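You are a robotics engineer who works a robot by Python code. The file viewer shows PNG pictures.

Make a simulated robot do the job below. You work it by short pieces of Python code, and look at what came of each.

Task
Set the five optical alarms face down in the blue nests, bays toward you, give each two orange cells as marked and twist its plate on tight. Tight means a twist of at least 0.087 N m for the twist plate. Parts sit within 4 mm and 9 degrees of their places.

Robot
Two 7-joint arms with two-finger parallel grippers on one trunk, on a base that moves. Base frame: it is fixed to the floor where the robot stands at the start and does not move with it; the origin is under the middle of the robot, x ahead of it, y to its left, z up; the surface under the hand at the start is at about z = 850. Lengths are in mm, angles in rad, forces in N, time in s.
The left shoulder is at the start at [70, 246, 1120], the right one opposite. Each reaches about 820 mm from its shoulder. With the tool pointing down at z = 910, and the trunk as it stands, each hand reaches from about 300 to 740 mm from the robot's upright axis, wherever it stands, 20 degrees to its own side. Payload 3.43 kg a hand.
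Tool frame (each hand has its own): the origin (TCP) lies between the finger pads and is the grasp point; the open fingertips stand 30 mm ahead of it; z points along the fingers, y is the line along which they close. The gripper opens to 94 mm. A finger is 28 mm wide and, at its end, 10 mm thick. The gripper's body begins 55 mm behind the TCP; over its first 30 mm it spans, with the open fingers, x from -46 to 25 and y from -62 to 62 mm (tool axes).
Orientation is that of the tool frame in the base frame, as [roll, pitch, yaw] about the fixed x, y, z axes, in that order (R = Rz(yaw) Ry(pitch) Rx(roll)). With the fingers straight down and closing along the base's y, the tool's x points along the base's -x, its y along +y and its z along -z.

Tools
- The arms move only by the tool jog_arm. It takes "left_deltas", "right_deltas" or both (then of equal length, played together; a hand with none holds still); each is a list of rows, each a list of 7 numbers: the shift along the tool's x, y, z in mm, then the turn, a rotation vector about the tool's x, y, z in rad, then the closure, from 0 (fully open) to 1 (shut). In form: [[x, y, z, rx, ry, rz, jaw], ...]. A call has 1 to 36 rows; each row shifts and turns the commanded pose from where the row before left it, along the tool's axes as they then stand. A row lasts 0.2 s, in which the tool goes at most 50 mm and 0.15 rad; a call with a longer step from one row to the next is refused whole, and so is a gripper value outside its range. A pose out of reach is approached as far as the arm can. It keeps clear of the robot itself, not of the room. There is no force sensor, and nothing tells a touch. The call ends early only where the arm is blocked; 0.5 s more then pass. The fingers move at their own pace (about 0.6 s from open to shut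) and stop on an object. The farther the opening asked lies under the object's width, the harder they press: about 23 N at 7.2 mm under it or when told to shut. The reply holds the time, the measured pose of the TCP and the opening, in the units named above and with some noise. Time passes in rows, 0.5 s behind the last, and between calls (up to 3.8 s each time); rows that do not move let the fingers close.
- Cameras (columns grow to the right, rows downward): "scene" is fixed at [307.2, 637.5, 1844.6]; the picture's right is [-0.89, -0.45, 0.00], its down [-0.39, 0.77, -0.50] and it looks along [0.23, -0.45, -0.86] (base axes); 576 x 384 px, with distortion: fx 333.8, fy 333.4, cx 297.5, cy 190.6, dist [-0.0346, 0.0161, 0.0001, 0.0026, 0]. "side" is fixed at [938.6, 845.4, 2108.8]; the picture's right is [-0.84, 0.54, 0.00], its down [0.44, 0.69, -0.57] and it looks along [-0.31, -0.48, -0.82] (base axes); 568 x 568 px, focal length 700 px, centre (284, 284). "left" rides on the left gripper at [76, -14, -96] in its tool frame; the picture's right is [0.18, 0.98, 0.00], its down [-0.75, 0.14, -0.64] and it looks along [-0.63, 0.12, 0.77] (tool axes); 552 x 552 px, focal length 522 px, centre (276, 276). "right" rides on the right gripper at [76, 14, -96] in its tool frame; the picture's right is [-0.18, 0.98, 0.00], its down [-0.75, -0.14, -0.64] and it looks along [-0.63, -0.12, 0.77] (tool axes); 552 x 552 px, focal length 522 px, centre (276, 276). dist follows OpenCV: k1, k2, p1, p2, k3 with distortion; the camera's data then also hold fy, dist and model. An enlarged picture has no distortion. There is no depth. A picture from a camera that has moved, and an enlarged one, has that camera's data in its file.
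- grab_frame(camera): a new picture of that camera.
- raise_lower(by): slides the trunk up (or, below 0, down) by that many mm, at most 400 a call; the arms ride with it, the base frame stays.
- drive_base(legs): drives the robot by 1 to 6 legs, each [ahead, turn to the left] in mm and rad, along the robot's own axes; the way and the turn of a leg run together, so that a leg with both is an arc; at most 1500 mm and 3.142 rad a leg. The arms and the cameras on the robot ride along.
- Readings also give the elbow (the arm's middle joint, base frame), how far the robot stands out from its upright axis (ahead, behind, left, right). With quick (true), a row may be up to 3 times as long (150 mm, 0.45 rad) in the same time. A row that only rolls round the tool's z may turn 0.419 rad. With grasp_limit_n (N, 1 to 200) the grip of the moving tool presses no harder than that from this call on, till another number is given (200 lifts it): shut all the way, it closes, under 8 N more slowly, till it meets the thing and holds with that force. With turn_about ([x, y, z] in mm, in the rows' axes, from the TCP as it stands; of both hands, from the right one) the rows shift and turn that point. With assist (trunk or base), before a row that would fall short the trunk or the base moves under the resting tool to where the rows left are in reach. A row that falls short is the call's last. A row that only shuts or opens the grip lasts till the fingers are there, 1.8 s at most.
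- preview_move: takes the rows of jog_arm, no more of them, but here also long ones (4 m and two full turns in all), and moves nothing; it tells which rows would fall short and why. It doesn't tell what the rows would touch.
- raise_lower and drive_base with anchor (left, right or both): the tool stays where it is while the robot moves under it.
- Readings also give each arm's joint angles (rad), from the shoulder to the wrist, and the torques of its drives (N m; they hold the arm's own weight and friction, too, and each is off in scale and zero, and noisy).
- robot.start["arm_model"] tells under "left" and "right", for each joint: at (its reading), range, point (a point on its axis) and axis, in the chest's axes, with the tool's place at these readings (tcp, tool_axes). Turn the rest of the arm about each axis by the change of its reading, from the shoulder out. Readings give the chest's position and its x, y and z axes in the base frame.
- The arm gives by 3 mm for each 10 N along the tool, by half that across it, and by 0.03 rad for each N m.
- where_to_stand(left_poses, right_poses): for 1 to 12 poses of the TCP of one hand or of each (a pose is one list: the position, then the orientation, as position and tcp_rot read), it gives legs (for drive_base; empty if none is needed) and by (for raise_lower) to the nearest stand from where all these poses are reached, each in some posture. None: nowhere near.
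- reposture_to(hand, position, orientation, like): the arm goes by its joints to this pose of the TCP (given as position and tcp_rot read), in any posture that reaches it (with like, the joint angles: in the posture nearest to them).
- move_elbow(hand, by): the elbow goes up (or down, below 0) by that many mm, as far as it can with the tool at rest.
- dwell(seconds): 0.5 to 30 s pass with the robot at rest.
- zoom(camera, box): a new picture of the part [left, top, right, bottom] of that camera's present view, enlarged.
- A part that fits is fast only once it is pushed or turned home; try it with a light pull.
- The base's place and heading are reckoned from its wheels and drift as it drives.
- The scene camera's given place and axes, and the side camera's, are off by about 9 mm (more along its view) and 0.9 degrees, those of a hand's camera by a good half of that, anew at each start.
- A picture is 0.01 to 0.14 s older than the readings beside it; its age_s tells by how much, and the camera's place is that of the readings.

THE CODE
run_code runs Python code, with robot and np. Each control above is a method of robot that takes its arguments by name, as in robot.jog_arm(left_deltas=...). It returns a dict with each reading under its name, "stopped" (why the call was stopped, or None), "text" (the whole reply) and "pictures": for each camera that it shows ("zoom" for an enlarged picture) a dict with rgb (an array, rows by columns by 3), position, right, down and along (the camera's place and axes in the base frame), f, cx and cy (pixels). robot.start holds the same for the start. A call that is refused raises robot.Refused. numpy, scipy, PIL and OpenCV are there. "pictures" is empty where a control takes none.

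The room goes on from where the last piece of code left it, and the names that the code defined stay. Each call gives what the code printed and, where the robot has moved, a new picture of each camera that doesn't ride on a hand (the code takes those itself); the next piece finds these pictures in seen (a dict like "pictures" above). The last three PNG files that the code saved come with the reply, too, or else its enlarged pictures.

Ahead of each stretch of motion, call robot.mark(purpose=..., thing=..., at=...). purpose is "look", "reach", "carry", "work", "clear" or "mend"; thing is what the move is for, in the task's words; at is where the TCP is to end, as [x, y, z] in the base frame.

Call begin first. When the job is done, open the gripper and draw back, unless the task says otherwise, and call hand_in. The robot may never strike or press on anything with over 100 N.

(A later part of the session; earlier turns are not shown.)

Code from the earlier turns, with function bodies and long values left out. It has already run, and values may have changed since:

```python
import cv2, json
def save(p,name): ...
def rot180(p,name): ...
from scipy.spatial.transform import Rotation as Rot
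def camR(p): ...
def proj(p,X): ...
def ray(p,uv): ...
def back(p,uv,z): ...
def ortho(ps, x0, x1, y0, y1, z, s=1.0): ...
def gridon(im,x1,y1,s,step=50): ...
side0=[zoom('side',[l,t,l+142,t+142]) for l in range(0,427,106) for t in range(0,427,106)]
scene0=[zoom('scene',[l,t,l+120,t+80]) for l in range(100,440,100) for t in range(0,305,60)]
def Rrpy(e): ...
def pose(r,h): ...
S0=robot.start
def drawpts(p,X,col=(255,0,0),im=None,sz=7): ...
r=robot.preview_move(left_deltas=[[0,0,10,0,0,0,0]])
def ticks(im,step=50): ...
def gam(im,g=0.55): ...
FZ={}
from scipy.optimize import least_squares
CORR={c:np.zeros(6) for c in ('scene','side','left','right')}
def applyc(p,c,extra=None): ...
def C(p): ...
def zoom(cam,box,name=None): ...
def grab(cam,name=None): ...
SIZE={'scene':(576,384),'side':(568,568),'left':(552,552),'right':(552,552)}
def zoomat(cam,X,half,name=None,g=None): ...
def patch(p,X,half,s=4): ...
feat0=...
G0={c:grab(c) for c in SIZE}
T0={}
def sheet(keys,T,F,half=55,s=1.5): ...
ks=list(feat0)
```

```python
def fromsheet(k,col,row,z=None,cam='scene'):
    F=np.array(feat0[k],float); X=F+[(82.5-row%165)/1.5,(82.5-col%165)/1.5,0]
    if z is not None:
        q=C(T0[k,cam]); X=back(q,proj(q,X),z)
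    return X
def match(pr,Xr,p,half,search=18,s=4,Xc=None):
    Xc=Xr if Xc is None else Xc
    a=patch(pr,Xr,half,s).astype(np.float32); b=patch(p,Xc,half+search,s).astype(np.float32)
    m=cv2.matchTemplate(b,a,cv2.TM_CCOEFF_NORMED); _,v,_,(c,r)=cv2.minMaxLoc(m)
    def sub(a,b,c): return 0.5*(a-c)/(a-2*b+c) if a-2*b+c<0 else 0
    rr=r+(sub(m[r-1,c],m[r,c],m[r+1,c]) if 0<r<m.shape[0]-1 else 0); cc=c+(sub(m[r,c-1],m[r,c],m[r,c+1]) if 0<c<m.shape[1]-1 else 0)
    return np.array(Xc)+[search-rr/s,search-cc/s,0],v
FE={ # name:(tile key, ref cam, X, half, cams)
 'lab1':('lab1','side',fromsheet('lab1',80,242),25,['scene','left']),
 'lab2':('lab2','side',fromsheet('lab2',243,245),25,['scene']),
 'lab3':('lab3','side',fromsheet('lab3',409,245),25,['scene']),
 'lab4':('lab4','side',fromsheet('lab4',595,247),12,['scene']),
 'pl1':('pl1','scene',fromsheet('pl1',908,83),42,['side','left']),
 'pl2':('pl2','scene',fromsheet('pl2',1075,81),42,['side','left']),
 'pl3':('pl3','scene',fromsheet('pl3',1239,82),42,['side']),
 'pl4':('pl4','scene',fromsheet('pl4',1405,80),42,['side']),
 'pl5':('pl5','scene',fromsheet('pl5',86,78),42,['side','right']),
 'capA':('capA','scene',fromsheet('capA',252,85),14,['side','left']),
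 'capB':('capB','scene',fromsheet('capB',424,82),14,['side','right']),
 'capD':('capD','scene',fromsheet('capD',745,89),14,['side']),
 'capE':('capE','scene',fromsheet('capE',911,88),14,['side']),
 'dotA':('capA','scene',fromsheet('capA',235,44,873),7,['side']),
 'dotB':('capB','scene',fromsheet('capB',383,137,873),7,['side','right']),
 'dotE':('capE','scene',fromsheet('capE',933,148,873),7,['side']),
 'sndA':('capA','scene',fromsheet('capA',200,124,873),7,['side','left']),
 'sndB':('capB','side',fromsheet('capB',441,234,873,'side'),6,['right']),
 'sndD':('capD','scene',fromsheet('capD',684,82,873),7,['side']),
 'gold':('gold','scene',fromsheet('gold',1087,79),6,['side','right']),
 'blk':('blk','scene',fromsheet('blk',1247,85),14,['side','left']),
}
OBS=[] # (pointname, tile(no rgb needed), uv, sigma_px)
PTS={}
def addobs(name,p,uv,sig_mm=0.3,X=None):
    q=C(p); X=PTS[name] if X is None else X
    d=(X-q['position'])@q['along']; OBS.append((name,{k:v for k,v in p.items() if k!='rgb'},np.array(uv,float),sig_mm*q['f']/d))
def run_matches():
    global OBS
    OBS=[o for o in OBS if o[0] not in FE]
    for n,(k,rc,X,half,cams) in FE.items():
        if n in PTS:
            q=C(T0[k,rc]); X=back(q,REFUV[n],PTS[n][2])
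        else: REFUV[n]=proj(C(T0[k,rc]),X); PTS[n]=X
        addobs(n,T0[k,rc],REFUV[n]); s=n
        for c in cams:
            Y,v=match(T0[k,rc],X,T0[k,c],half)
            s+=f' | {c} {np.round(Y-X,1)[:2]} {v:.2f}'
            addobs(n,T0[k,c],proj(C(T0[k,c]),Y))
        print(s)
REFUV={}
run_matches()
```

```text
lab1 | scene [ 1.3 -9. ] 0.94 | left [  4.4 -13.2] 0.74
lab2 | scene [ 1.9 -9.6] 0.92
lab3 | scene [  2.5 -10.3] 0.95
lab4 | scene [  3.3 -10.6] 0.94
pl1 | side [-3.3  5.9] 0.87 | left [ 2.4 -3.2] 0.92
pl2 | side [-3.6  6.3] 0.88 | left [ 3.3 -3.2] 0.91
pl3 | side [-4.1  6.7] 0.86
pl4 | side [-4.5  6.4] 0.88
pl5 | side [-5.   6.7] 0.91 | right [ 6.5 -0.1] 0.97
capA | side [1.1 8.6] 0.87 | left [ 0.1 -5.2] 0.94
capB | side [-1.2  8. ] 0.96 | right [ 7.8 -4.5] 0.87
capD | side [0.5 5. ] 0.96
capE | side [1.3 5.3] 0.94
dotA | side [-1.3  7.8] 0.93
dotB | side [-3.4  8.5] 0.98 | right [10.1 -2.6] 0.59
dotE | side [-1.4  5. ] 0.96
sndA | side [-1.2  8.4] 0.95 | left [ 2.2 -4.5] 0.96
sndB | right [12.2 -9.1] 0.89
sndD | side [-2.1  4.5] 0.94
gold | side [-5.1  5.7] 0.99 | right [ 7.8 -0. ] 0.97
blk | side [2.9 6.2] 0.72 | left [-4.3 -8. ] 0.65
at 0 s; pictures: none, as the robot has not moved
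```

```python
# nominal hand camera in tool frame
def nomcam(h):
    s=-1 if h=='left' else 1
    pos=np.array([76,14*s,-96.]); al=np.array([-0.6308,-0.1186*s,0.7668]); al/=np.linalg.norm(al)
    rt=np.array([-0.1848*s,0.9828,0]); rt-=al*(rt@al); rt/=np.linalg.norm(rt); return pos,np.array([rt,np.cross(al,rt),al])
def intool(p):
    pos,R=nomcam(p['cam']); q=dict(p); q['position']=pos; q['right'],q['down'],q['along']=R; q.pop('extra',None); return q
def toolpose(p):
    pos,Rc=nomcam(p['cam']); R=camR(p); U,_,Vt=np.linalg.svd(R); R=U@Vt
    Rt=R.T@Rc; return np.array(p['position'])-Rt@pos,Rt
for h in ('left','right'): 
    P,R=toolpose(G0[h]); print(P,Rot.from_matrix(R).as_euler('xyz'))
# tool-frame observations: (hand tile, kind, side, uv, opening)
TOBS=[]
def addt(p,kind,sd,uv,w,sig): TOBS.append(({k:v for k,v in p.items() if k!='rgb'},kind,sd,np.array(uv,float),w,sig))
for h,i,sd,n,f in (('left',0,-1,(295,70),(316,472)),('left',1,1,(280,71),(129,416)),('right',0,-1,(267,67),(418,399)),('right',1,1,(197,79),(191,486))):
    addt(FZ[h][i],'near',sd,n,94,3); addt(FZ[h][i],'far',sd,f,94,4)
ims=[];SZ={}
for h,sd,u in (('left',-1,(81,444)),('left',1,(444,482)),('right',-1,(88,460)),('right',1,(415,424))):
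    z=zoom(h,[u[0]-46,u[1]-46,u[0]+46,u[1]+46]); SZ[h,sd]=z; ims.append(ticks(gam(z['rgb'],0.4)))
save(np.vstack([np.hstack(ims[:2]),np.hstack(ims[2:])]),'a.png')
```

```text
[ 447.82653605  324.93827397 1125.04747277] [ 3.14146935e+00 -7.14193060e-04 -3.14124447e+00]
[ 562.68636816 -122.06527939 1113.76337743] [ 3.14152407e+00  8.46092042e-04 -3.14122284e+00]
at 0 s; pictures: a.png
```

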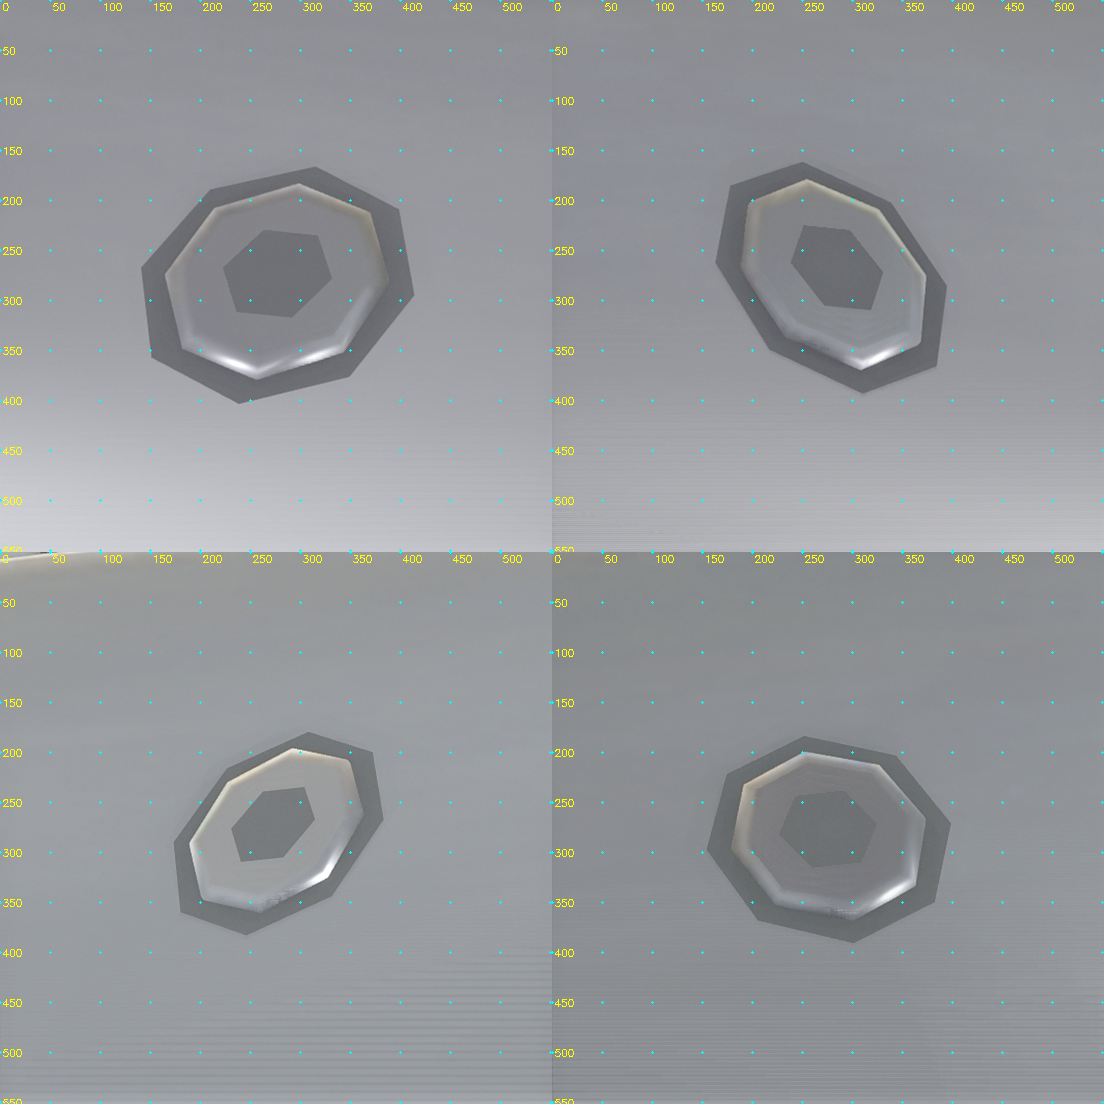

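```python
for (h,sd),uv in {('left',-1):(277.5,274),('left',1):(285,268),('right',-1):(273,272.5),('right',1):(276,277)}.items(): addt(SZ[h,sd],'screw',sd,uv,94,2)
GEO=np.array([14,0.3,30, 25,25,-65.]) # a, dy, zt, screw x,y,z
VIEWX={}
def vkey(p): return (p['cam'],)+tuple(np.round(p['position'],1))+tuple(np.round(p['along'],4))
def tpt(kind,sd,w,g):
    if kind=='near': return np.array([g[0],sd*(w/2+g[1]),g[2]])
    if kind=='far': return np.array([-g[0],sd*(w/2+g[1]),g[2]])
    if kind=='screw': return np.array([g[3],sd*g[4],g[5]])
SAMEZ=[['lab1','lab2','lab3','lab4'],['pl1','pl2','pl3','pl4','pl5'],['capA','capB','capD','capE'],['dotA','dotB','dotE'],['sndA','sndB','sndD']]
BAD=set()
def BA(verbose=True):
    global GEO
    cams=list(CORR); obs=[o for o in OBS if (o[0],o[1]['cam']) not in BAD]
    names=sorted({o[0] for o in obs}); vs=sorted({vkey(o[1]) for o in obs if o[1]['cam'] in('left','right')})
    ni={n:i for i,n in enumerate(names)}; vi={v:i for i,v in enumerate(vs)}
    x0=np.concatenate([CORR[c] for c in cams]+[GEO]+[VIEWX.get(v,np.zeros(6)) for v in vs]+[PTS[n] for n in names])
    nv=len(vs)
    groups={}
    for j,o in enumerate(obs): groups.setdefault(vkey(o[1]),[]).append(j)
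    GG=[]
    for k,js in groups.items():
        GG.append((k,obs[js[0]][1],np.array([ni[obs[j][0]] for j in js]),np.array([(obs[j][2]-[obs[j][1]['cx'],obs[j][1]['cy']])/obs[j][1]['f'] for j in js]),np.array([obs[j][3]/obs[j][1]['f'] for j in js]),js))
    TT=[(intool(t[0]),)+t[1:] for t in TOBS]
    def un(x): return {c:x[6*i:6*i+6] for i,c in enumerate(cams)},x[24:30],x[30:30+6*nv].reshape(-1,6),x[30+6*nv:].reshape(-1,3)
    def res(x,rep=False):
        cc,g,V,X=un(x); r=[]
        for k,p,idx,n,sg,js in GG:
            q=applyc(p,cc[p['cam']],V[vi[k]] if k in vi else None)
            c=(X[idx]-q['position'])@camR(q).T; e=(c[:,:2]/c[:,2:]-n)/sg[:,None]; r.append(e.ravel())
            if rep:
                for j,ee in zip(js,e):
                    if np.abs(ee).max()>2.5: print('big',obs[j][0],p['cam'],np.round(ee,1))
        for p,kind,sd,uv,w,sg in TT:
            e=(proj(applyc(p,cc[p['cam']]),tpt(kind,sd,w,g))-uv)/sg; r.append(e)
            if rep and np.abs(e).max()>2: print('tool',p['cam'],kind,sd,np.round(e,1))
        for c in cams:
            k=1 if c in('scene','side') else 0.55
            r.append(cc[c]/(k*np.array([.011,.011,.011,6,6,9])))
        r.append((g-[14,0.3,30,25,25,-65])/[0.7,0.5,0.6,10,20,15])
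        r.append((V/np.array([.001,.001,.001,.6,.6,.6])).ravel())
        for s in SAMEZ:
            z=np.array([X[ni[n],2] for n in s if n in ni])
            if len(z)>1: r.append((z-z.mean())/0.15)
        return np.concatenate(r)
    sc=np.concatenate([np.tile([.001]*3+[1]*3,4),np.ones(6),np.tile([.001]*3+[1]*3,nv),np.ones(3*len(names))])
    s=least_squares(res,x0,x_scale=sc,loss='soft_l1',f_scale=2,max_nfev=60)
    cc,g,V,X=un(s.x); GEO=g.copy()
    for c in cams: CORR[c]=cc[c].copy()
    for v in vs: VIEWX[v]=V[vi[v]].copy()
    for n in names: PTS[n]=X[ni[n]].copy()
    sd=np.sqrt(np.diag(np.linalg.inv(s.jac.T@s.jac)))
    if verbose:
        res(s.x,True); print('cost',s.cost,len(s.fun),len(s.x))
        for i,c in enumerate(cams): print(c,np.round(np.degrees(CORR[c][:3]),2),np.round(CORR[c][3:],1),'sd',np.round(np.degrees(sd[6*i:6*i+3]),2),np.round(sd[6*i+3:6*i+6],1))
        print('geo',np.round(GEO,2))
    return {n:sd[30+6*nv+3*ni[n]:][:3] for n in names}
def C(p): return applyc(p,CORR[p['cam']],VIEWX.get(vkey(p)))
def CT(p): return applyc(intool(p),CORR[p['cam']])
BAD={('dotB','right'),('blk','left')}
sd=BA(); run_matches(); sd=BA()
for n in sd: print(n,np.round(PTS[n],1),np.round(sd[n],1))
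```

```text
Traceback (most recent call last):
  File "code15", line 61, in <module>
    sd=BA(); run_matches(); sd=BA()
  File "code15", line 24, in BA
    TT=[(intool(t[0]),)+t[1:] for t in TOBS]
         ~~~~~~^^^^^^
  File "code14", line 8, in intool
    pos,R=nomcam(p['cam']); q=dict(p); q['position']=pos; q['right'],q['down'],q['along']=R; q.pop('extra',None); return q
                 ~^^^^^^^
KeyError: 'cam'
at 0 s; pictures: none, as the robot has not moved
```

```python
for i,t in enumerate(TOBS):
    if 'cam' not in t[0]: t[0]['cam']='left' if i<4 else 'right'
def C(p): return applyc(p,CORR[p['cam']],VIEWX.get(vkey(p)))
def CT(p): return applyc(intool(p),CORR[p['cam']])
BAD={('dotB','right'),('blk','left')}
sd=BA(); run_matches(); sd=BA()
for n in sd: print(n,np.round(PTS[n],1),np.round(sd[n],1))
```

```text
tool right far 1 [-0.1 -4.7]
cost 14.060306758004714 185 105
scene [ 0.44 -0.09 -0.19] [0.6 7.7 5.3] sd [0.12 0.12 0.09] [2.5 2.6 2.6]
side [ 0.18 -0.18 -0.67] [-4.6 -0.5  4.2] sd [0.11 0.14 0.1 ] [3.9 3.1 3.6]
left [-0.13 -0.12 -0.03] [ 4.9 -1.8 -0.8] sd [0.16 0.1  0.06] [0.3 0.6 1.4]
right [ 0.25 -0.02  0.01] [-0.2 -1.  -7.2] sd [0.17 0.14 0.07] [0.4 0.6 1.5]
geo [ 13.65   0.28  29.95  24.28  21.35 -63.21]
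lab1 | scene [-0.   0.1] 0.95 | left [-0.  0.] 0.76
lab2 | scene [-0.   0.1] 0.93
lab3 | scene [-0. -0.] 0.95
lab4 | scene [0. 0.] 0.95
pl1 | side [-0.2 -0.2] 0.88 | left [-0.1 -0. ] 0.92
pl2 | side [-0. -0.] 0.88 | left [0.  0.1] 0.91
pl3 | side [-0.   0.2] 0.86
pl4 | side [ 0.  -0.2] 0.88
pl5 | side [0.  0.3] 0.91 | right [-0.3  0.1] 0.98
capA | side [-0.   0.2] 0.88 | left [0. 0.] 0.97
capB | side [-0. -0.] 0.97 | right [-0.1 -0.1] 0.92
capD | side [ 0.1 -0. ] 0.95
capE | side [-0. -0.] 0.94
dotA | side [0.1 0.3] 0.93
dotB | side [-0.1 -0. ] 0.98 | right [ 1.3 -0.6] 0.61
dotE | side [ 0.  -0.1] 0.97
sndA | side [-0.1  0.3] 0.96 | left [-0.   0.1] 0.97
sndB | right [ 0. -0.] 0.91
sndD | side [ 0.1 -0.1] 0.94
gold | side [ 0.1 -0.2] 0.98 | right [ 0.1 -0. ] 0.97
blk | side [-0.  -0.2] 0.72 | left [0.6 0.9] 0.66
tool right far 1 [-0.1 -4.8]
cost 14.137953175195591 185 105
scene [ 0.44 -0.09 -0.19] [0.7 7.8 5.3] sd [0.12 0.12 0.09] [2.5 2.6 2.6]
side [ 0.18 -0.18 -0.67] [-4.3 -0.6  4. ] sd [0.11 0.14 0.1 ] [3.8 3.1 3.6]
left [-0.12 -0.12 -0.03] [ 4.9 -1.8 -0.8] sd [0.16 0.1  0.06] [0.3 0.6 1.4]
right [ 0.25 -0.03  0.01] [-0.2 -1.  -7.2] sd [0.17 0.14 0.07] [0.4 0.6 1.5]
geo [ 13.64   0.27  29.95  24.25  21.36 -63.19]
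blk [814.4 488.7 854.7] [1.8 1.3 2.3]
capA [640.8 254.5 889. ] [1.3 0.7 2.1]
capB [ 583.1 -173.4  889. ] [1.2 1.  2.1]
capD [897.1 117.5 889. ] [1.8 0.9 2.1]
capE [920.7 381.3 889. ] [2.  1.1 2.1]
dotA [674.9 259.  871.3] [1.4 0.8 2.2]
dotB [ 550.6 -160.5  871.3] [1.2 1.1 2.2]
dotE [891.5 361.3 871.3] [1.9 1.1 2.2]
gold [ 698.8 -245.3  862.6] [1.5 1.3 2.3]
lab1 [452.3 403.7 858.1] [1.1 1.  2.2]
lab2 [437.6 290.  858.1] [1.1 0.8 2.2]
lab3 [422.8 176.2 858.1] [1.1 0.7 2.2]
lab4 [407.   47.2 858.1] [1.1 0.8 2.2]
pl1 [768.1 362.8 865.6] [1.6 1.  2.1]
pl2 [753.4 248.9 865.6] [1.5 0.8 2.1]
pl3 [738.6 135.9 865.6] [1.5 0.7 2.1]
pl4 [723.8  22.1 865.6] [1.4 0.8 2.1]
pl5 [708.8 -91.5 865.6] [1.4 0.9 2.1]
sndA [620.2 282.8 871.5] [1.3 0.8 2.1]
sndB [ 588.2 -207.6  871.5] [1.3 1.1 2.1]
sndD [912.6 149.5 871.4] [1.9 0.9 2.1]
at 0 s; pictures: none, as the robot has not moved
```

```python
def tri(obs):
    A=np.zeros((3,3));b=np.zeros(3)
    for p,uv in obs:
        q=C(p); d=ray(q,uv); dist=np.linalg.norm(q['position']-[600,100,860]); w=(q['f']/dist)**2
        M=(np.eye(3)-np.outer(d,d))*w; A+=M; b+=M@q['position']
    X=np.linalg.solve(A,b); return X,[np.round(np.linalg.norm(np.cross(ray(C(p),uv),X-C(p)['position'])),2) for p,uv in obs]
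def circ(c,r,z,n=90): 
    a=np.linspace(0,2*np.pi,n); return np.stack([c[0]+r*np.cos(a),c[1]+r*np.sin(a),np.full(n,z)],1)
def drawl(q,lines,im=None,col=(255,0,0),up=1):
    im=np.ascontiguousarray(q['rgb']).copy() if im is None else im
    if up!=1 and im.shape[0]==q['rgb'].shape[0]: im=cv2.resize(im,None,fx=up,fy=up,interpolation=cv2.INTER_CUBIC)
    for L in lines:
        u=proj(q,np.array(L,float))*up-0.5
        cv2.polylines(im,[np.round(np.clip(u,-1e4,1e4)*16).astype(np.int32)],False,col,1,cv2.LINE_AA,4)
    return im
cA=PTS['capA']; cB=PTS['capB']
prof=[(50,850),(50,854),(47,871),(17,889),(18,886),(21,879),(24,873)]
ims=[]
for k,c in (('capA','left'),('capB','right'),('capB','side'),('capB','scene')):
    q=C(T0[k,c]); im=drawl(q,[circ(PTS[k],r,z) for r,z in prof]); ims.append(cv2.resize(im[:552,:552],None,fx=1,fy=1) if im.shape[0]>=552 else np.pad(im[:,:552],((0,552-384),(0,0),(0,0))))
save(np.vstack([np.hstack(ims[:2]),np.hstack(ims[2:])]),'a.png')
N1=np.array([503,397,870.])
NZ=[zoomat(c,N1,62) for c in ('left','side','scene')]
save(ticks(np.hstack([np.pad(z['rgb'][:552,:552],((0,552-min(552,z['rgb'].shape[0])),(0,0),(0,0))) for z in NZ])),'b.png')
```

```text
at 0 s; pictures: a.png, b.png
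```

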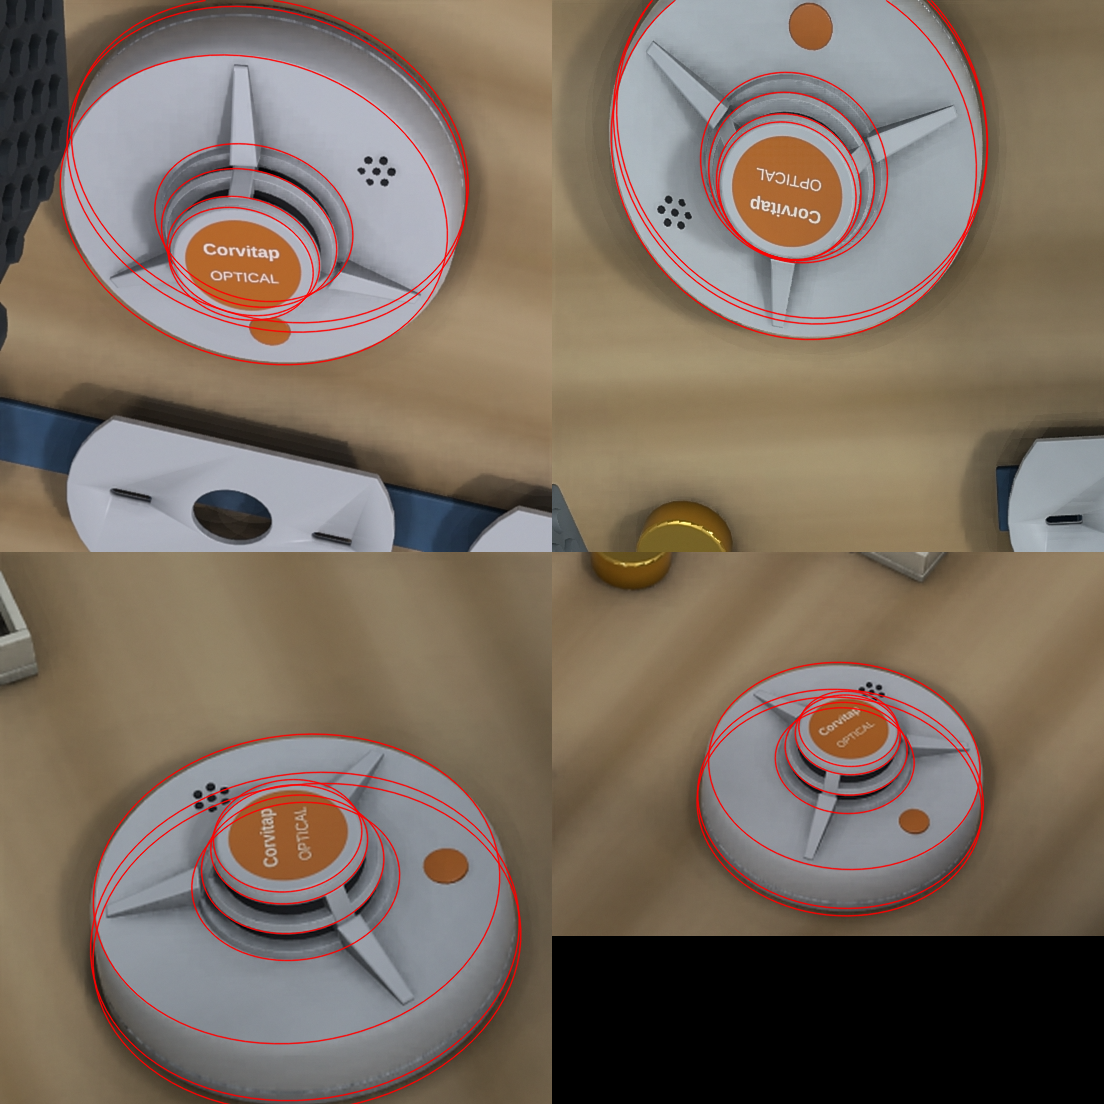

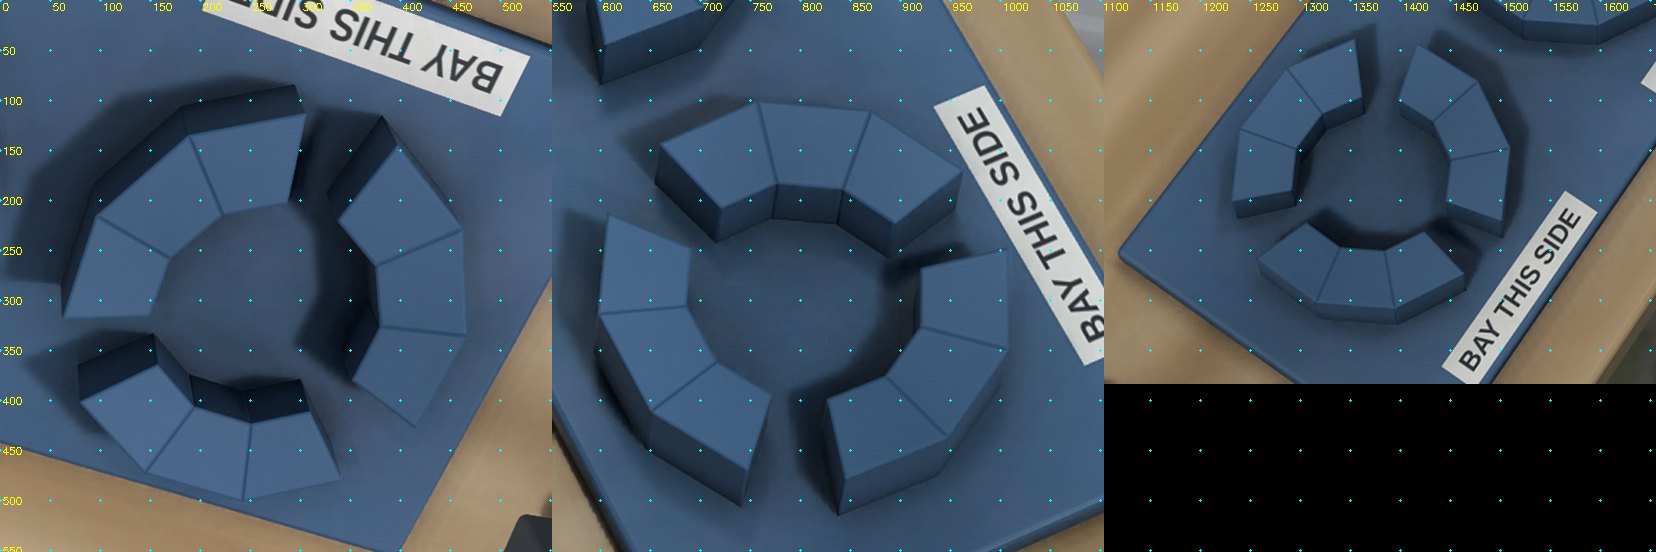

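```python
prs=[((305,113),(411,172)),((397,146),(456,250)),((62,318),(108,144)),((80,402),(56,212)),((340,479),(196,468)),((416,428),(294,480)),
((288,203),(344,223)),((337,221),(369,268)),((150,316),(168,209)),((157,364),(140,249)),((309,411),(220,395)),((352,381),(275,399)),((295,85),(403,209))]
V=[]
for a,b in prs:
    X,e=tri([(NZ[0],a),(NZ[1],b)]); V.append(X); print(np.round(X,1),e)
V=np.array(V); n1=V[:12].mean(0); print(n1)
for X in V: d=X-n1; print(np.round([np.hypot(d[0],d[1]),np.degrees(np.arctan2(d[1],d[0])),X[2]],1))
dv=PTS['pl1']-PTS['pl5']; print('row angle',np.degrees(np.arctan2(-dv[0],dv[1])),np.linalg.norm(dv)/4)
dv=PTS['lab1']-PTS['lab3']; print('row angle',np.degrees(np.arctan2(-dv[0],dv[1])),np.linalg.norm(dv)/2)
ims=[gridon(patch(T0[k,c],PTS[k],55,5),PTS[k][0]+55,PTS[k][1]+55,5,10)[:550,:550] for k,c in (('pl1','left'),('pl5','right'),('pl3','side'))]
save(np.hstack(ims),'a.png')
```

```text
[465.8 391.7 876.1] [np.float64(0.08), np.float64(0.05)]
[468.7 412.5 876.5] [np.float64(0.01), np.float64(0.0)]
[518.7 351.1 876.6] [np.float64(0.03), np.float64(0.02)]
[537.9 359.1 877.2] [np.float64(0.07), np.float64(0.04)]
[546.3 424.9 876.7] [np.float64(0.1), np.float64(0.07)]
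[530.1 438.2 876.7] [np.float64(0.0), np.float64(0.0)]
[485.  393.7 874.9] [np.float64(0.12), np.float64(0.08)]
[486.8 405.4 874.9] [np.float64(0.02), np.float64(0.02)]
[515.7 370.5 874.5] [np.float64(0.23), np.float64(0.15)]
[526.5 375.1 874.5] [np.float64(0.12), np.float64(0.08)]
[531.5 412.9 874.5] [np.float64(0.07), np.float64(0.04)]
[522.1 420.2 875.1] [np.float64(0.05), np.float64(0.03)]
[465.7 391.7 858.2] [np.float64(0.06), np.float64(0.04)]
[511.2610761  396.26747576 875.67319029]
[  45.7 -174.3  876.1]
[ 45.6 159.2 876.5]
[ 45.8 -80.6 876.6]
[ 45.7 -54.3 877.2]
[ 45.2  39.3 876.7]
[ 46.   65.9 876.7]
[  26.3 -174.5  874.9]
[ 26.1 159.5 874.9]
[ 26.1 -80.2 874.5]
[ 26.1 -54.3 874.5]
[ 26.2  39.4 874.5]
[ 26.2  65.6 875.1]
[  45.8 -174.3  858.2]
row angle -7.436206283555779 114.52557487738747
row angle -7.377551356897285 114.66562814892869
at 0 s; pictures: a.png
```

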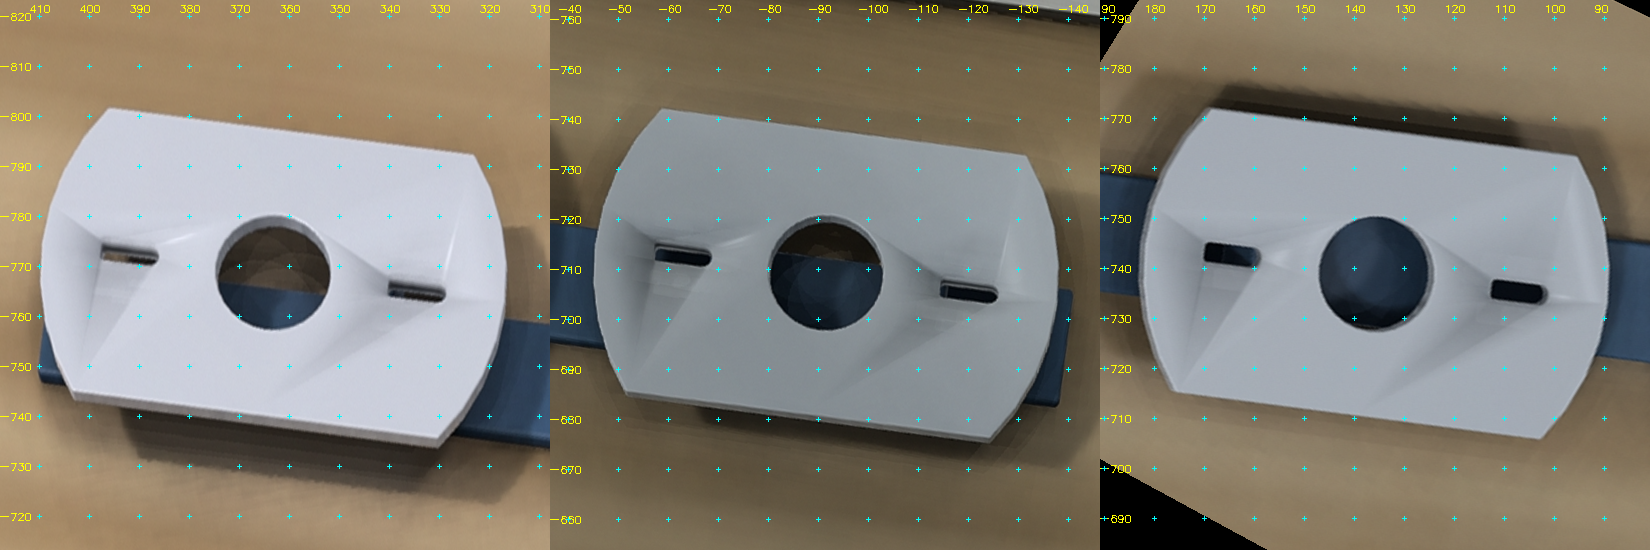

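```python
for p in side0: p['cam']='side'
for p in scene0: p['cam']='scene'
save(gridon(ortho([C(p) for p in side0],340,1020,-680,680,857,1.15),1020,680,1.15),'a.png')
zoom('side',[300,0,568,470],'b.png')
zoom('scene',[230,130,576,384],'c.png')
```

```text
at 0 s; pictures: a.png, b.png, c.png
```

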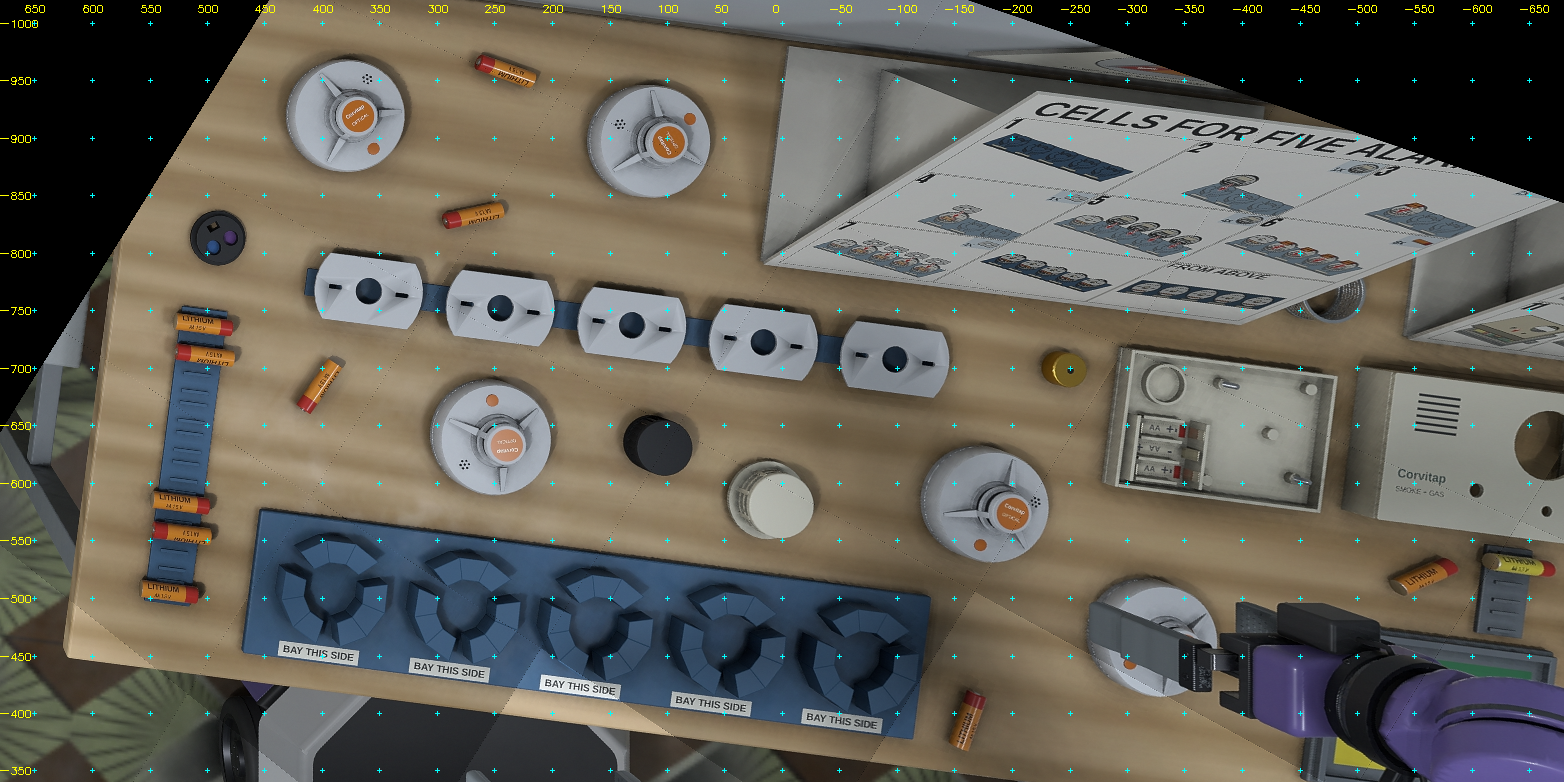

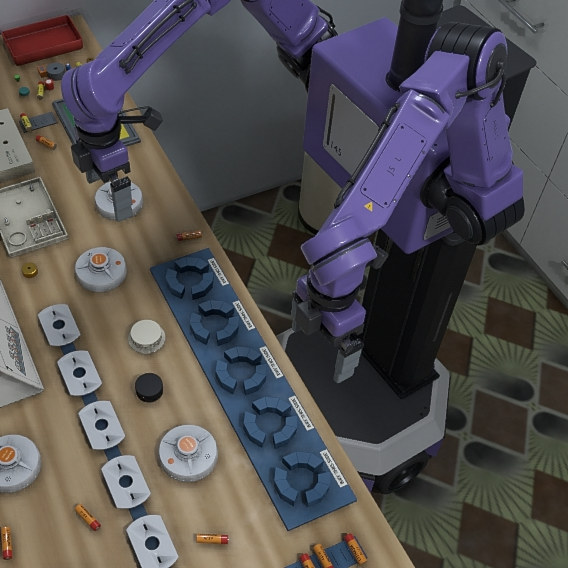

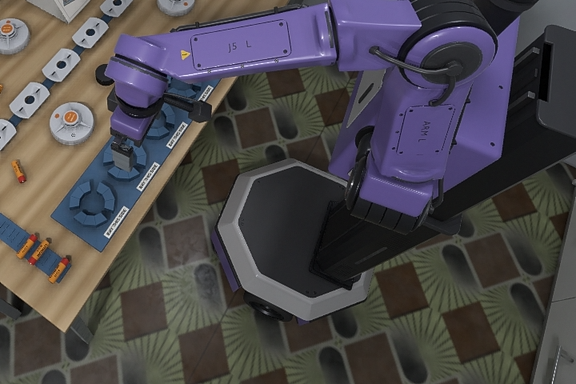

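```python
pb=zoom('side',[300,0,568,470]); pc=zoom('scene',[230,130,576,384])
print('chest bottom front left',tri([(pb,(405,253)),(pc,(330,172))]))
sz=zoom('side',[0,110,150,370]); sc=zoom('scene',[205,0,325,150])
save(ticks(np.hstack([sz['rgb'],np.pad(sc['rgb'],((0,568-384),(0,0),(0,0)))])),'a.png')
TH=np.radians(-7.43); U=np.array([np.cos(TH),np.sin(TH),0]); Vv=np.array([-np.sin(TH),np.cos(TH),0]); Z=np.array([0,0,1.])
def uv_(X): return np.round([X@U,X@Vv,X[2]],1)
cell0={'r1':(506,533,860),'r2':(556,522,860),'r3':(583,523,860),'r4':(711,502,860),'r5':(738,503,860),'l1':(684,403,857),'l2':(833,269,857),'l3':(959,241,857),'q1':(394,-161,857),'q2':(519,-557,857)}
CT0={}
cols=[]
for k,X in cell0.items():
    col=[]
    for c in ('side','scene','left'):
        z=zoomat(c,np.array(X,float),50,g=G0[c]); CT0[k,c]=z
        im=patch(z,X,37.5,2)[:150,:150].copy() if z else np.zeros((150,150,3),np.uint8)
        cv2.drawMarker(im,(75,75),(0,255,255),0,7,1); cv2.putText(im,k,(2,10),0,0.4,(255,255,0),1); col.append(im)
    cols.append(np.vstack(col))
save(np.hstack(cols),'b.png')
```

```text
chest bottom front left (array([122.14523174, 155.37168985, 947.23011233]), [np.float64(1.47), np.float64(2.56)])
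at 0 s; pictures: a.png, b.png
```

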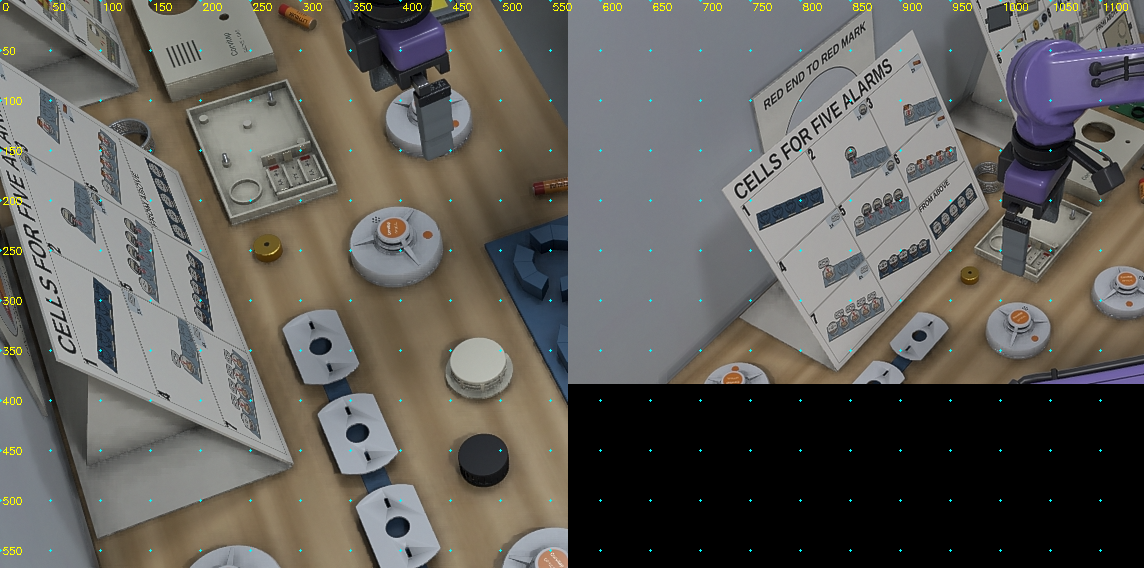

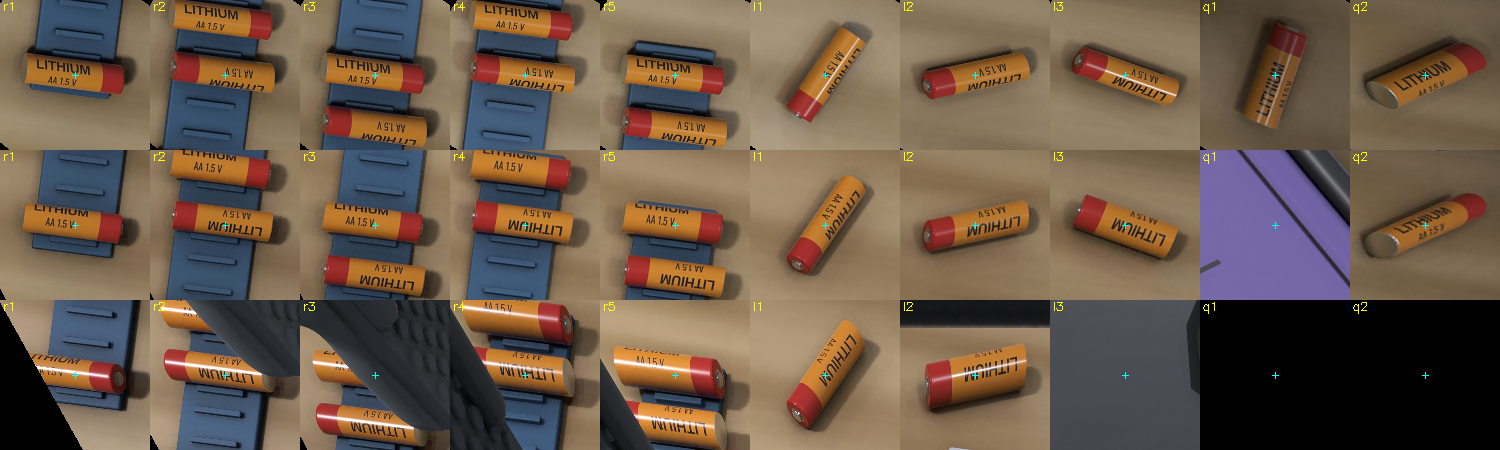

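```python
for a,b in (((293,465),(268,370)),((55,360),(155,188)),((178,170),(420,212))): X,e=tri([(sz,a),(sc,b)]); print('sheet',np.round(X),uv_(X),e)
AM=S0['arm_model']
def rotm(a,t):
    K=np.array([[0,-a[2],a[1]],[a[2],0,-a[0]],[-a[1],a[0],0]]); return np.eye(3)+np.sin(t)*K+(1-np.cos(t))*K@K
ARM={}
for h in AM:
    m=AM[h]; ax=np.array(m['axis'],float); ax/=np.linalg.norm(ax,axis=1)[:,None]
    ARM[h]=dict(at=np.array(m['at']),rg=np.array(m['range']),pt=np.array(m['point'],float),ax=ax,tcp=np.array(m['tcp']),R=Rot.from_matrix(np.array(m['tool_axes']).T).as_matrix())
def fk(h,q,full=False):
    m=ARM[h]; R=np.eye(3); t=np.zeros(3); P=[];A=[]
    for i in range(7):
        P.append(R@m['pt'][i]+t); A.append(R@m['ax'][i])
        Ri=rotm(m['ax'][i],q[i]-m['at'][i]); t=t+R@(m['pt'][i]-Ri@m['pt'][i]); R=R@Ri
    p=R@m['tcp']+t; Rt=R@m['R']
    if full: return p,Rt,np.array(P),np.array(A)
    return p,Rt
def ikstep(h,q,p,R,n=60,q0=None):
    m=ARM[h]; q=np.array(q,float)
    for it in range(n):
        pc,Rc,P,A=fk(h,q,True)
        e=np.concatenate([(p-pc)/300,Rot.from_matrix(R@Rc.T).as_rotvec()])
        if np.linalg.norm(e)<2e-4: break
        J=np.vstack([np.cross(A,pc-P).T/300,A.T]); free=np.ones(7)
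        for k in range(3):
            Jf=J*free; dq=Jf.T@np.linalg.solve(Jf@Jf.T+1e-3*np.eye(6),e)
            hit=((q+dq>m['rg'][:,1])|(q+dq<m['rg'][:,0]))&(free>0)&((np.abs(q-m['rg'][:,1])<1e-6)|(np.abs(q-m['rg'][:,0])<1e-6))
            if not hit.any(): break
            free[hit]=0
        dq*=min(1,0.3/np.abs(dq).max()); q=np.clip(q+dq,m['rg'][:,0],m['rg'][:,1])
    return q,np.linalg.norm(e)
for h in ARM:
    P=ARM[h]['pt']; print(h,np.linalg.norm(P[3]-P[1]),np.linalg.norm(P[5]-P[3]),np.linalg.norm(ARM[h]['tcp']-P[5]))
    q=ARM[h]['at'].copy(); 
    for e in (0.035,0.3,0.6,1.0,1.5,2,2.513):
        q[3]=e; _,_,P,_=fk(h,q,True); print(e,np.round(np.linalg.norm(P[5]-P[1])),end='; ')
    print()
for k,X in list(cell0.items())+[(k,PTS[k]) for k in PTS if k[:2] in('pl','ca')]: print(k,uv_(np.array(X,float)))
def Rdown(yaw): return rotm(Z,yaw)@np.diag([-1.,1,-1])
def posel(p,R): return list(map(float,p))+list(map(float,Rot.from_matrix(R).as_euler('xyz')))
print(robot.where_to_stand(left_poses=[posel((921,381,912),Rdown(0)),posel((897,117,912),Rdown(0)),posel((959,241,882),Rdown(1.3)),posel((511,396,915),Rdown(1.4)),posel((467,56,915),Rdown(-1.7))],right_poses=[posel((519,-557,882),Rdown(-1)),posel((452,-58,915),Rdown(1.4)),posel((482,169,915),Rdown(1.4))])['text'])
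```

```text
sheet [792.  17. 858.] [782.9 119.1 857.6] [np.float64(0.26), np.float64(0.51)]
sheet [ 942.   -8. 1110.] [ 935.1  113.7 1110.4] [np.float64(0.82), np.float64(1.64)]
sheet [ 737. -399.  855.] [ 782.4 -300.3  854.9] [np.float64(2.46), np.float64(4.9)]
left 291.0252566359147 335.712704555547 190.00002631578766
0.035 625.0; 0.3 626.0; 0.6 614.0; 1.0 576.0; 1.5 498.0; 2 389.0; 2.513 253.0; 
right 291.0382449094964 335.71544498280093 190.00002631578766
0.035 625.0; 0.3 626.0; 0.6 614.0; 1.0 576.0; 1.5 498.0; 2 389.0; 2.513 253.0; 
r1 [432.8 594.  860. ]
r2 [483.8 589.5 860. ]
r3 [510.5 594.  860. ]
r4 [640.1 589.7 860. ]
r5 [666.8 594.2 860. ]
l1 [626.1 488.1 857. ]
l2 [791.2 374.5 857. ]
l3 [919.8 363.  857. ]
q1 [ 411.5 -108.7  857. ]
q2 [ 586.7 -485.2  857. ]
pl1 [714.8 459.  865.6]
pl2 [714.9 344.2 865.6]
pl3 [714.8 230.2 865.6]
pl4 [714.9 115.5 865.6]
pl5 [714.7   0.9 865.6]
capA [602.5 335.2 889. ]
capB [600.6 -96.6 889. ]
capD [874.4 232.5 889. ]
capE [863.7 497.2 889. ]
legs: None
by: None
at 0 s; pictures: scene, side
```

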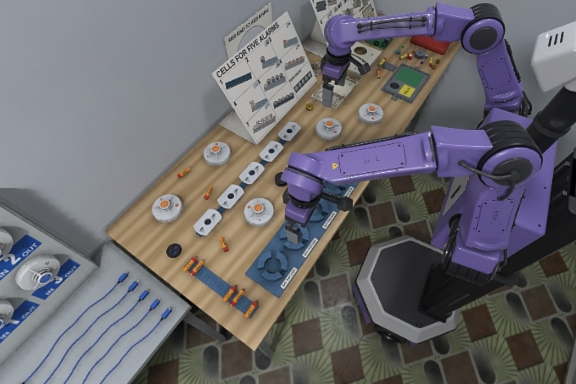

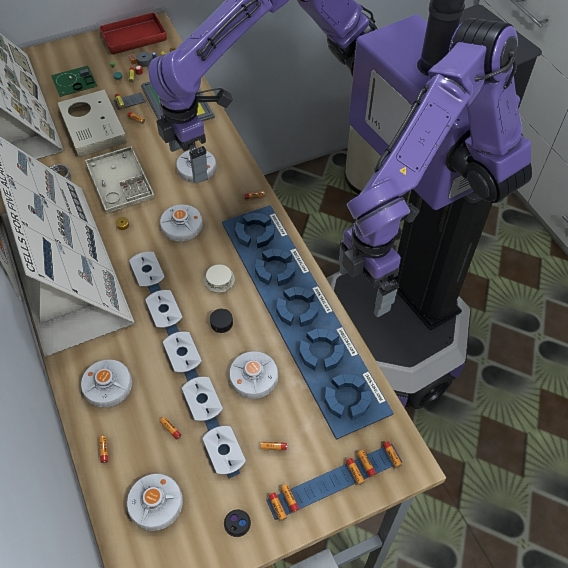

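```python
D1=zoomat('left',cA+[0,0,-10],32,g=G0['left']); D2=zoomat('side',cA+[0,0,-10],50,g=G0['side']); D3=zoomat('right',cB+[0,0,-10],32,g=G0['right'])
def radial(c,ang,rz,off=0):
    e=np.array([np.cos(ang),np.sin(ang),0]); n=np.array([-e[1],e[0],0])
    return [np.array([c[0],c[1],z])+r*e+off*n for r,z in rz]
aA=np.arctan2(*(cA-PTS['dotA'])[[1,0]]); aB=np.arctan2(*(cB-PTS['dotB'])[[1,0]]); print(np.degrees([aA,aB]))
rib=[(43,870.5),(43,871.5),(23,879),(22,879),(18,885)]
L=lambda c,a:[radial(c,a+k*2*np.pi/3,rib) for k in range(3)]+[circ(c,r,z) for r,z in((18,888),(18,885),(21,880),(23.5,873))]
save(np.hstack([drawl(C(D1),L(cA,aA)),drawl(C(D3),L(cB,aB)),drawl(C(D2),L(cA,aA))[:552]]),'a.png')
save(np.hstack([D1['rgb'],D3['rgb']]),'b.png')
```

```text
[-172.51570098  -21.65040873]
at 0 s; pictures: a.png, b.png
```

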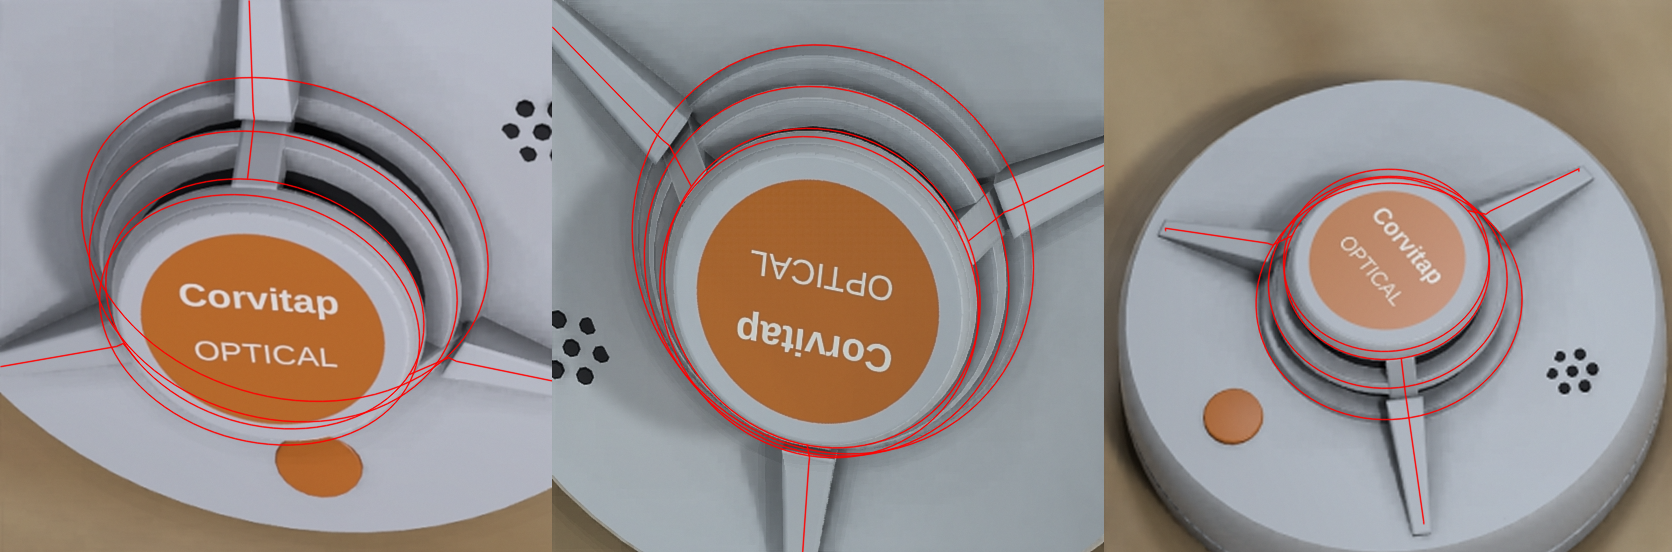

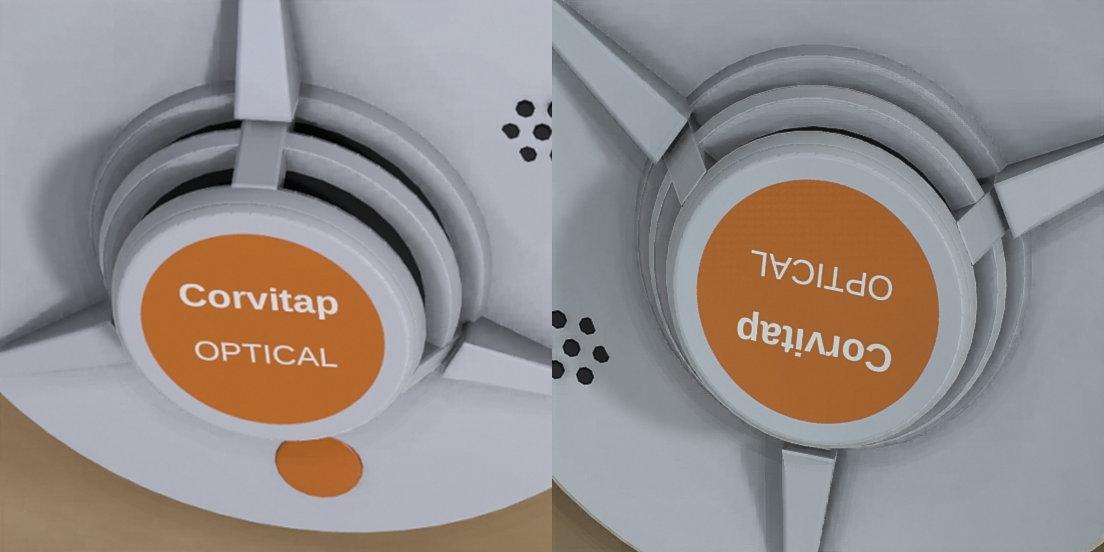

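```python
CMD={'left':[np.array([447.4,324.9,1124.4]),Rdown(0),0.0],'right':[np.array([562.7,-123.0,1114.2]),Rdown(0),0.0]}
LAST=[S0]; LOG=[]
def jaw(w): return float(np.clip(1-w/94.,0,1))
def W(p=None,R=None,w=None,v=200,om=0.65,t=0): return dict(p=p,R=R,w=w,v=v,om=om,t=t)
def dense(h,wps,dt=0.02,start=None):
    p,R,j=start or CMD[h]; Ps=[p];Qs=[Rot.from_matrix(R).as_quat()];Js=[j]
    for w in wps:
        p2=p if w['p'] is None else np.array(w['p'],float); R2=R if w['R'] is None else w['R']; j2=j if w['w'] is None else jaw(w['w'])
        rv=Rot.from_matrix(R.T@R2).as_rotvec()
        T=max(np.linalg.norm(p2-p)/w['v'],np.linalg.norm(rv)/w['om'],w['t'],dt); n=int(np.ceil(T/dt))
        for s in np.arange(1,n+1)/n:
            Ps.append(p+(p2-p)*s); q=(Rot.from_matrix(R)*Rot.from_rotvec(rv*s)).as_quat(); Qs.append(q if q@Qs[-1]>0 else -q); Js.append(j+(j2-j)*s)
        p,R,j=p2,R2,j2
    return np.array(Ps),np.array(Qs),np.array(Js)
def path(h,wps,sm=0.5,start=None):
    P,Q,J=dense(h,wps,start=start); k=max(1,int(round(sm/0.02)))
    A=np.hstack([P,Q,J[:,None]]); A=np.vstack([np.repeat(A[:1],k-1,0),A,np.repeat(A[-1:],k-1,0)])
    A=np.stack([np.convolve(A[:,i],np.ones(k)/k,'valid') for i in range(8)],1)
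    n=int(np.ceil((len(A)-1)/10)); ts=np.linspace(0,len(A)-1,n+1)[1:]
    B=np.stack([np.interp(ts,np.arange(len(A)),A[:,i]) for i in range(8)],1)
    return [[b[:3],Rot.from_quat(b[3:7]).as_matrix(),float(np.clip(b[7],0,1))] for b in B]
def rows(h,pt,start=None):
    p,R,_=start or CMD[h]; out=[]
    for p2,R2,j in pt:
        out.append([float(x) for x in list(R.T@(p2-p))+list(Rot.from_matrix(R.T@R2).as_rotvec())+[j]]); p,R=p2,R2
    return out
def both(L,R):
    d={}; n=max(len(L or []),len(R or []))
    for h,pt in (('left',L),('right',R)):
        if pt: d[h]=pt+[pt[-1]]*(n-len(pt))
    return d,n
def prev(L=None,R=None):
    d,n=both(L,R); step=int(np.ceil(n/36)); 
    for h in d: d[h]=d[h][::-1][::step][::-1]
    t=robot.preview_move(**{h+'_deltas':rows(h,d[h]) for h in d})['text']; print('rows',n,t); return t
def status(r,hs=('left','right')):
    for h in hs:
        p,R=pose(r,h); print(h,np.round(p,1),'err',np.round(p-CMD[h][0],1),np.round(Rot.from_matrix(R@CMD[h][1].T).as_rotvec(),3),'w',r[h+'_grip_width'],'q',np.round(r[h+'_joint angles'],2))
    print('t',r['time_s'],'chest',r['chest position'],'stopped',r['stopped'])
def go(L=None,R=None,quiet=False,**kw):
    d,n=both(L,R); nc=int(np.ceil(n/36)); cuts=np.linspace(0,n,nc+1).round().astype(int)
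    for a,b in zip(cuts[:-1],cuts[1:]):
        r=robot.jog_arm(**{h+'_deltas':rows(h,d[h][a:b]) for h in d},**kw)
        for h in d: CMD[h]=list(d[h][b-1])
        LAST[0]=r; LOG.append(({h:[x.copy() if hasattr(x,'copy') else x for x in CMD[h]] for h in CMD},{k:v for k,v in r.items() if k!='pictures'}))
        if r['stopped']: print('STOPPED',r['text']); break
    if not quiet: status(r,list(d))
    if r['stopped']: raise RuntimeError('stopped')
    return r
def mark(purpose,thing,at): robot.mark(purpose=purpose,thing=thing,at=[float(round(x,1)) for x in at])
EX=np.array([1.,0,0]); EY=np.array([0,1.,0])
gB=np.array([cB[0],cB[1],910.5]); RB=Rdown(aB)
pR=path('right',[W(gB+[0,0,45],RB,62)])
prev(R=pR)
H=np.array([500,20,1050.])
pR2=path('right',[W(gB+[0,0,45],RB,62),W(gB),W(gB+[0,0,50]),W(H-[0,60,0],rotm(EX,np.pi/2)@Rdown(0))])
for yw in (0,np.pi/2,-np.pi/2):
    pL2=path('left',[W(H+[0,130,0],rotm(EX,-np.pi/2)@Rdown(yw))])
    prev(pL2,pR2)
```

```text
rows 7 every row is in reach
rows 22 every row is in reach
rows 22 every row is in reach
rows 22 every row is in reach
at 0 s; pictures: scene, side
```

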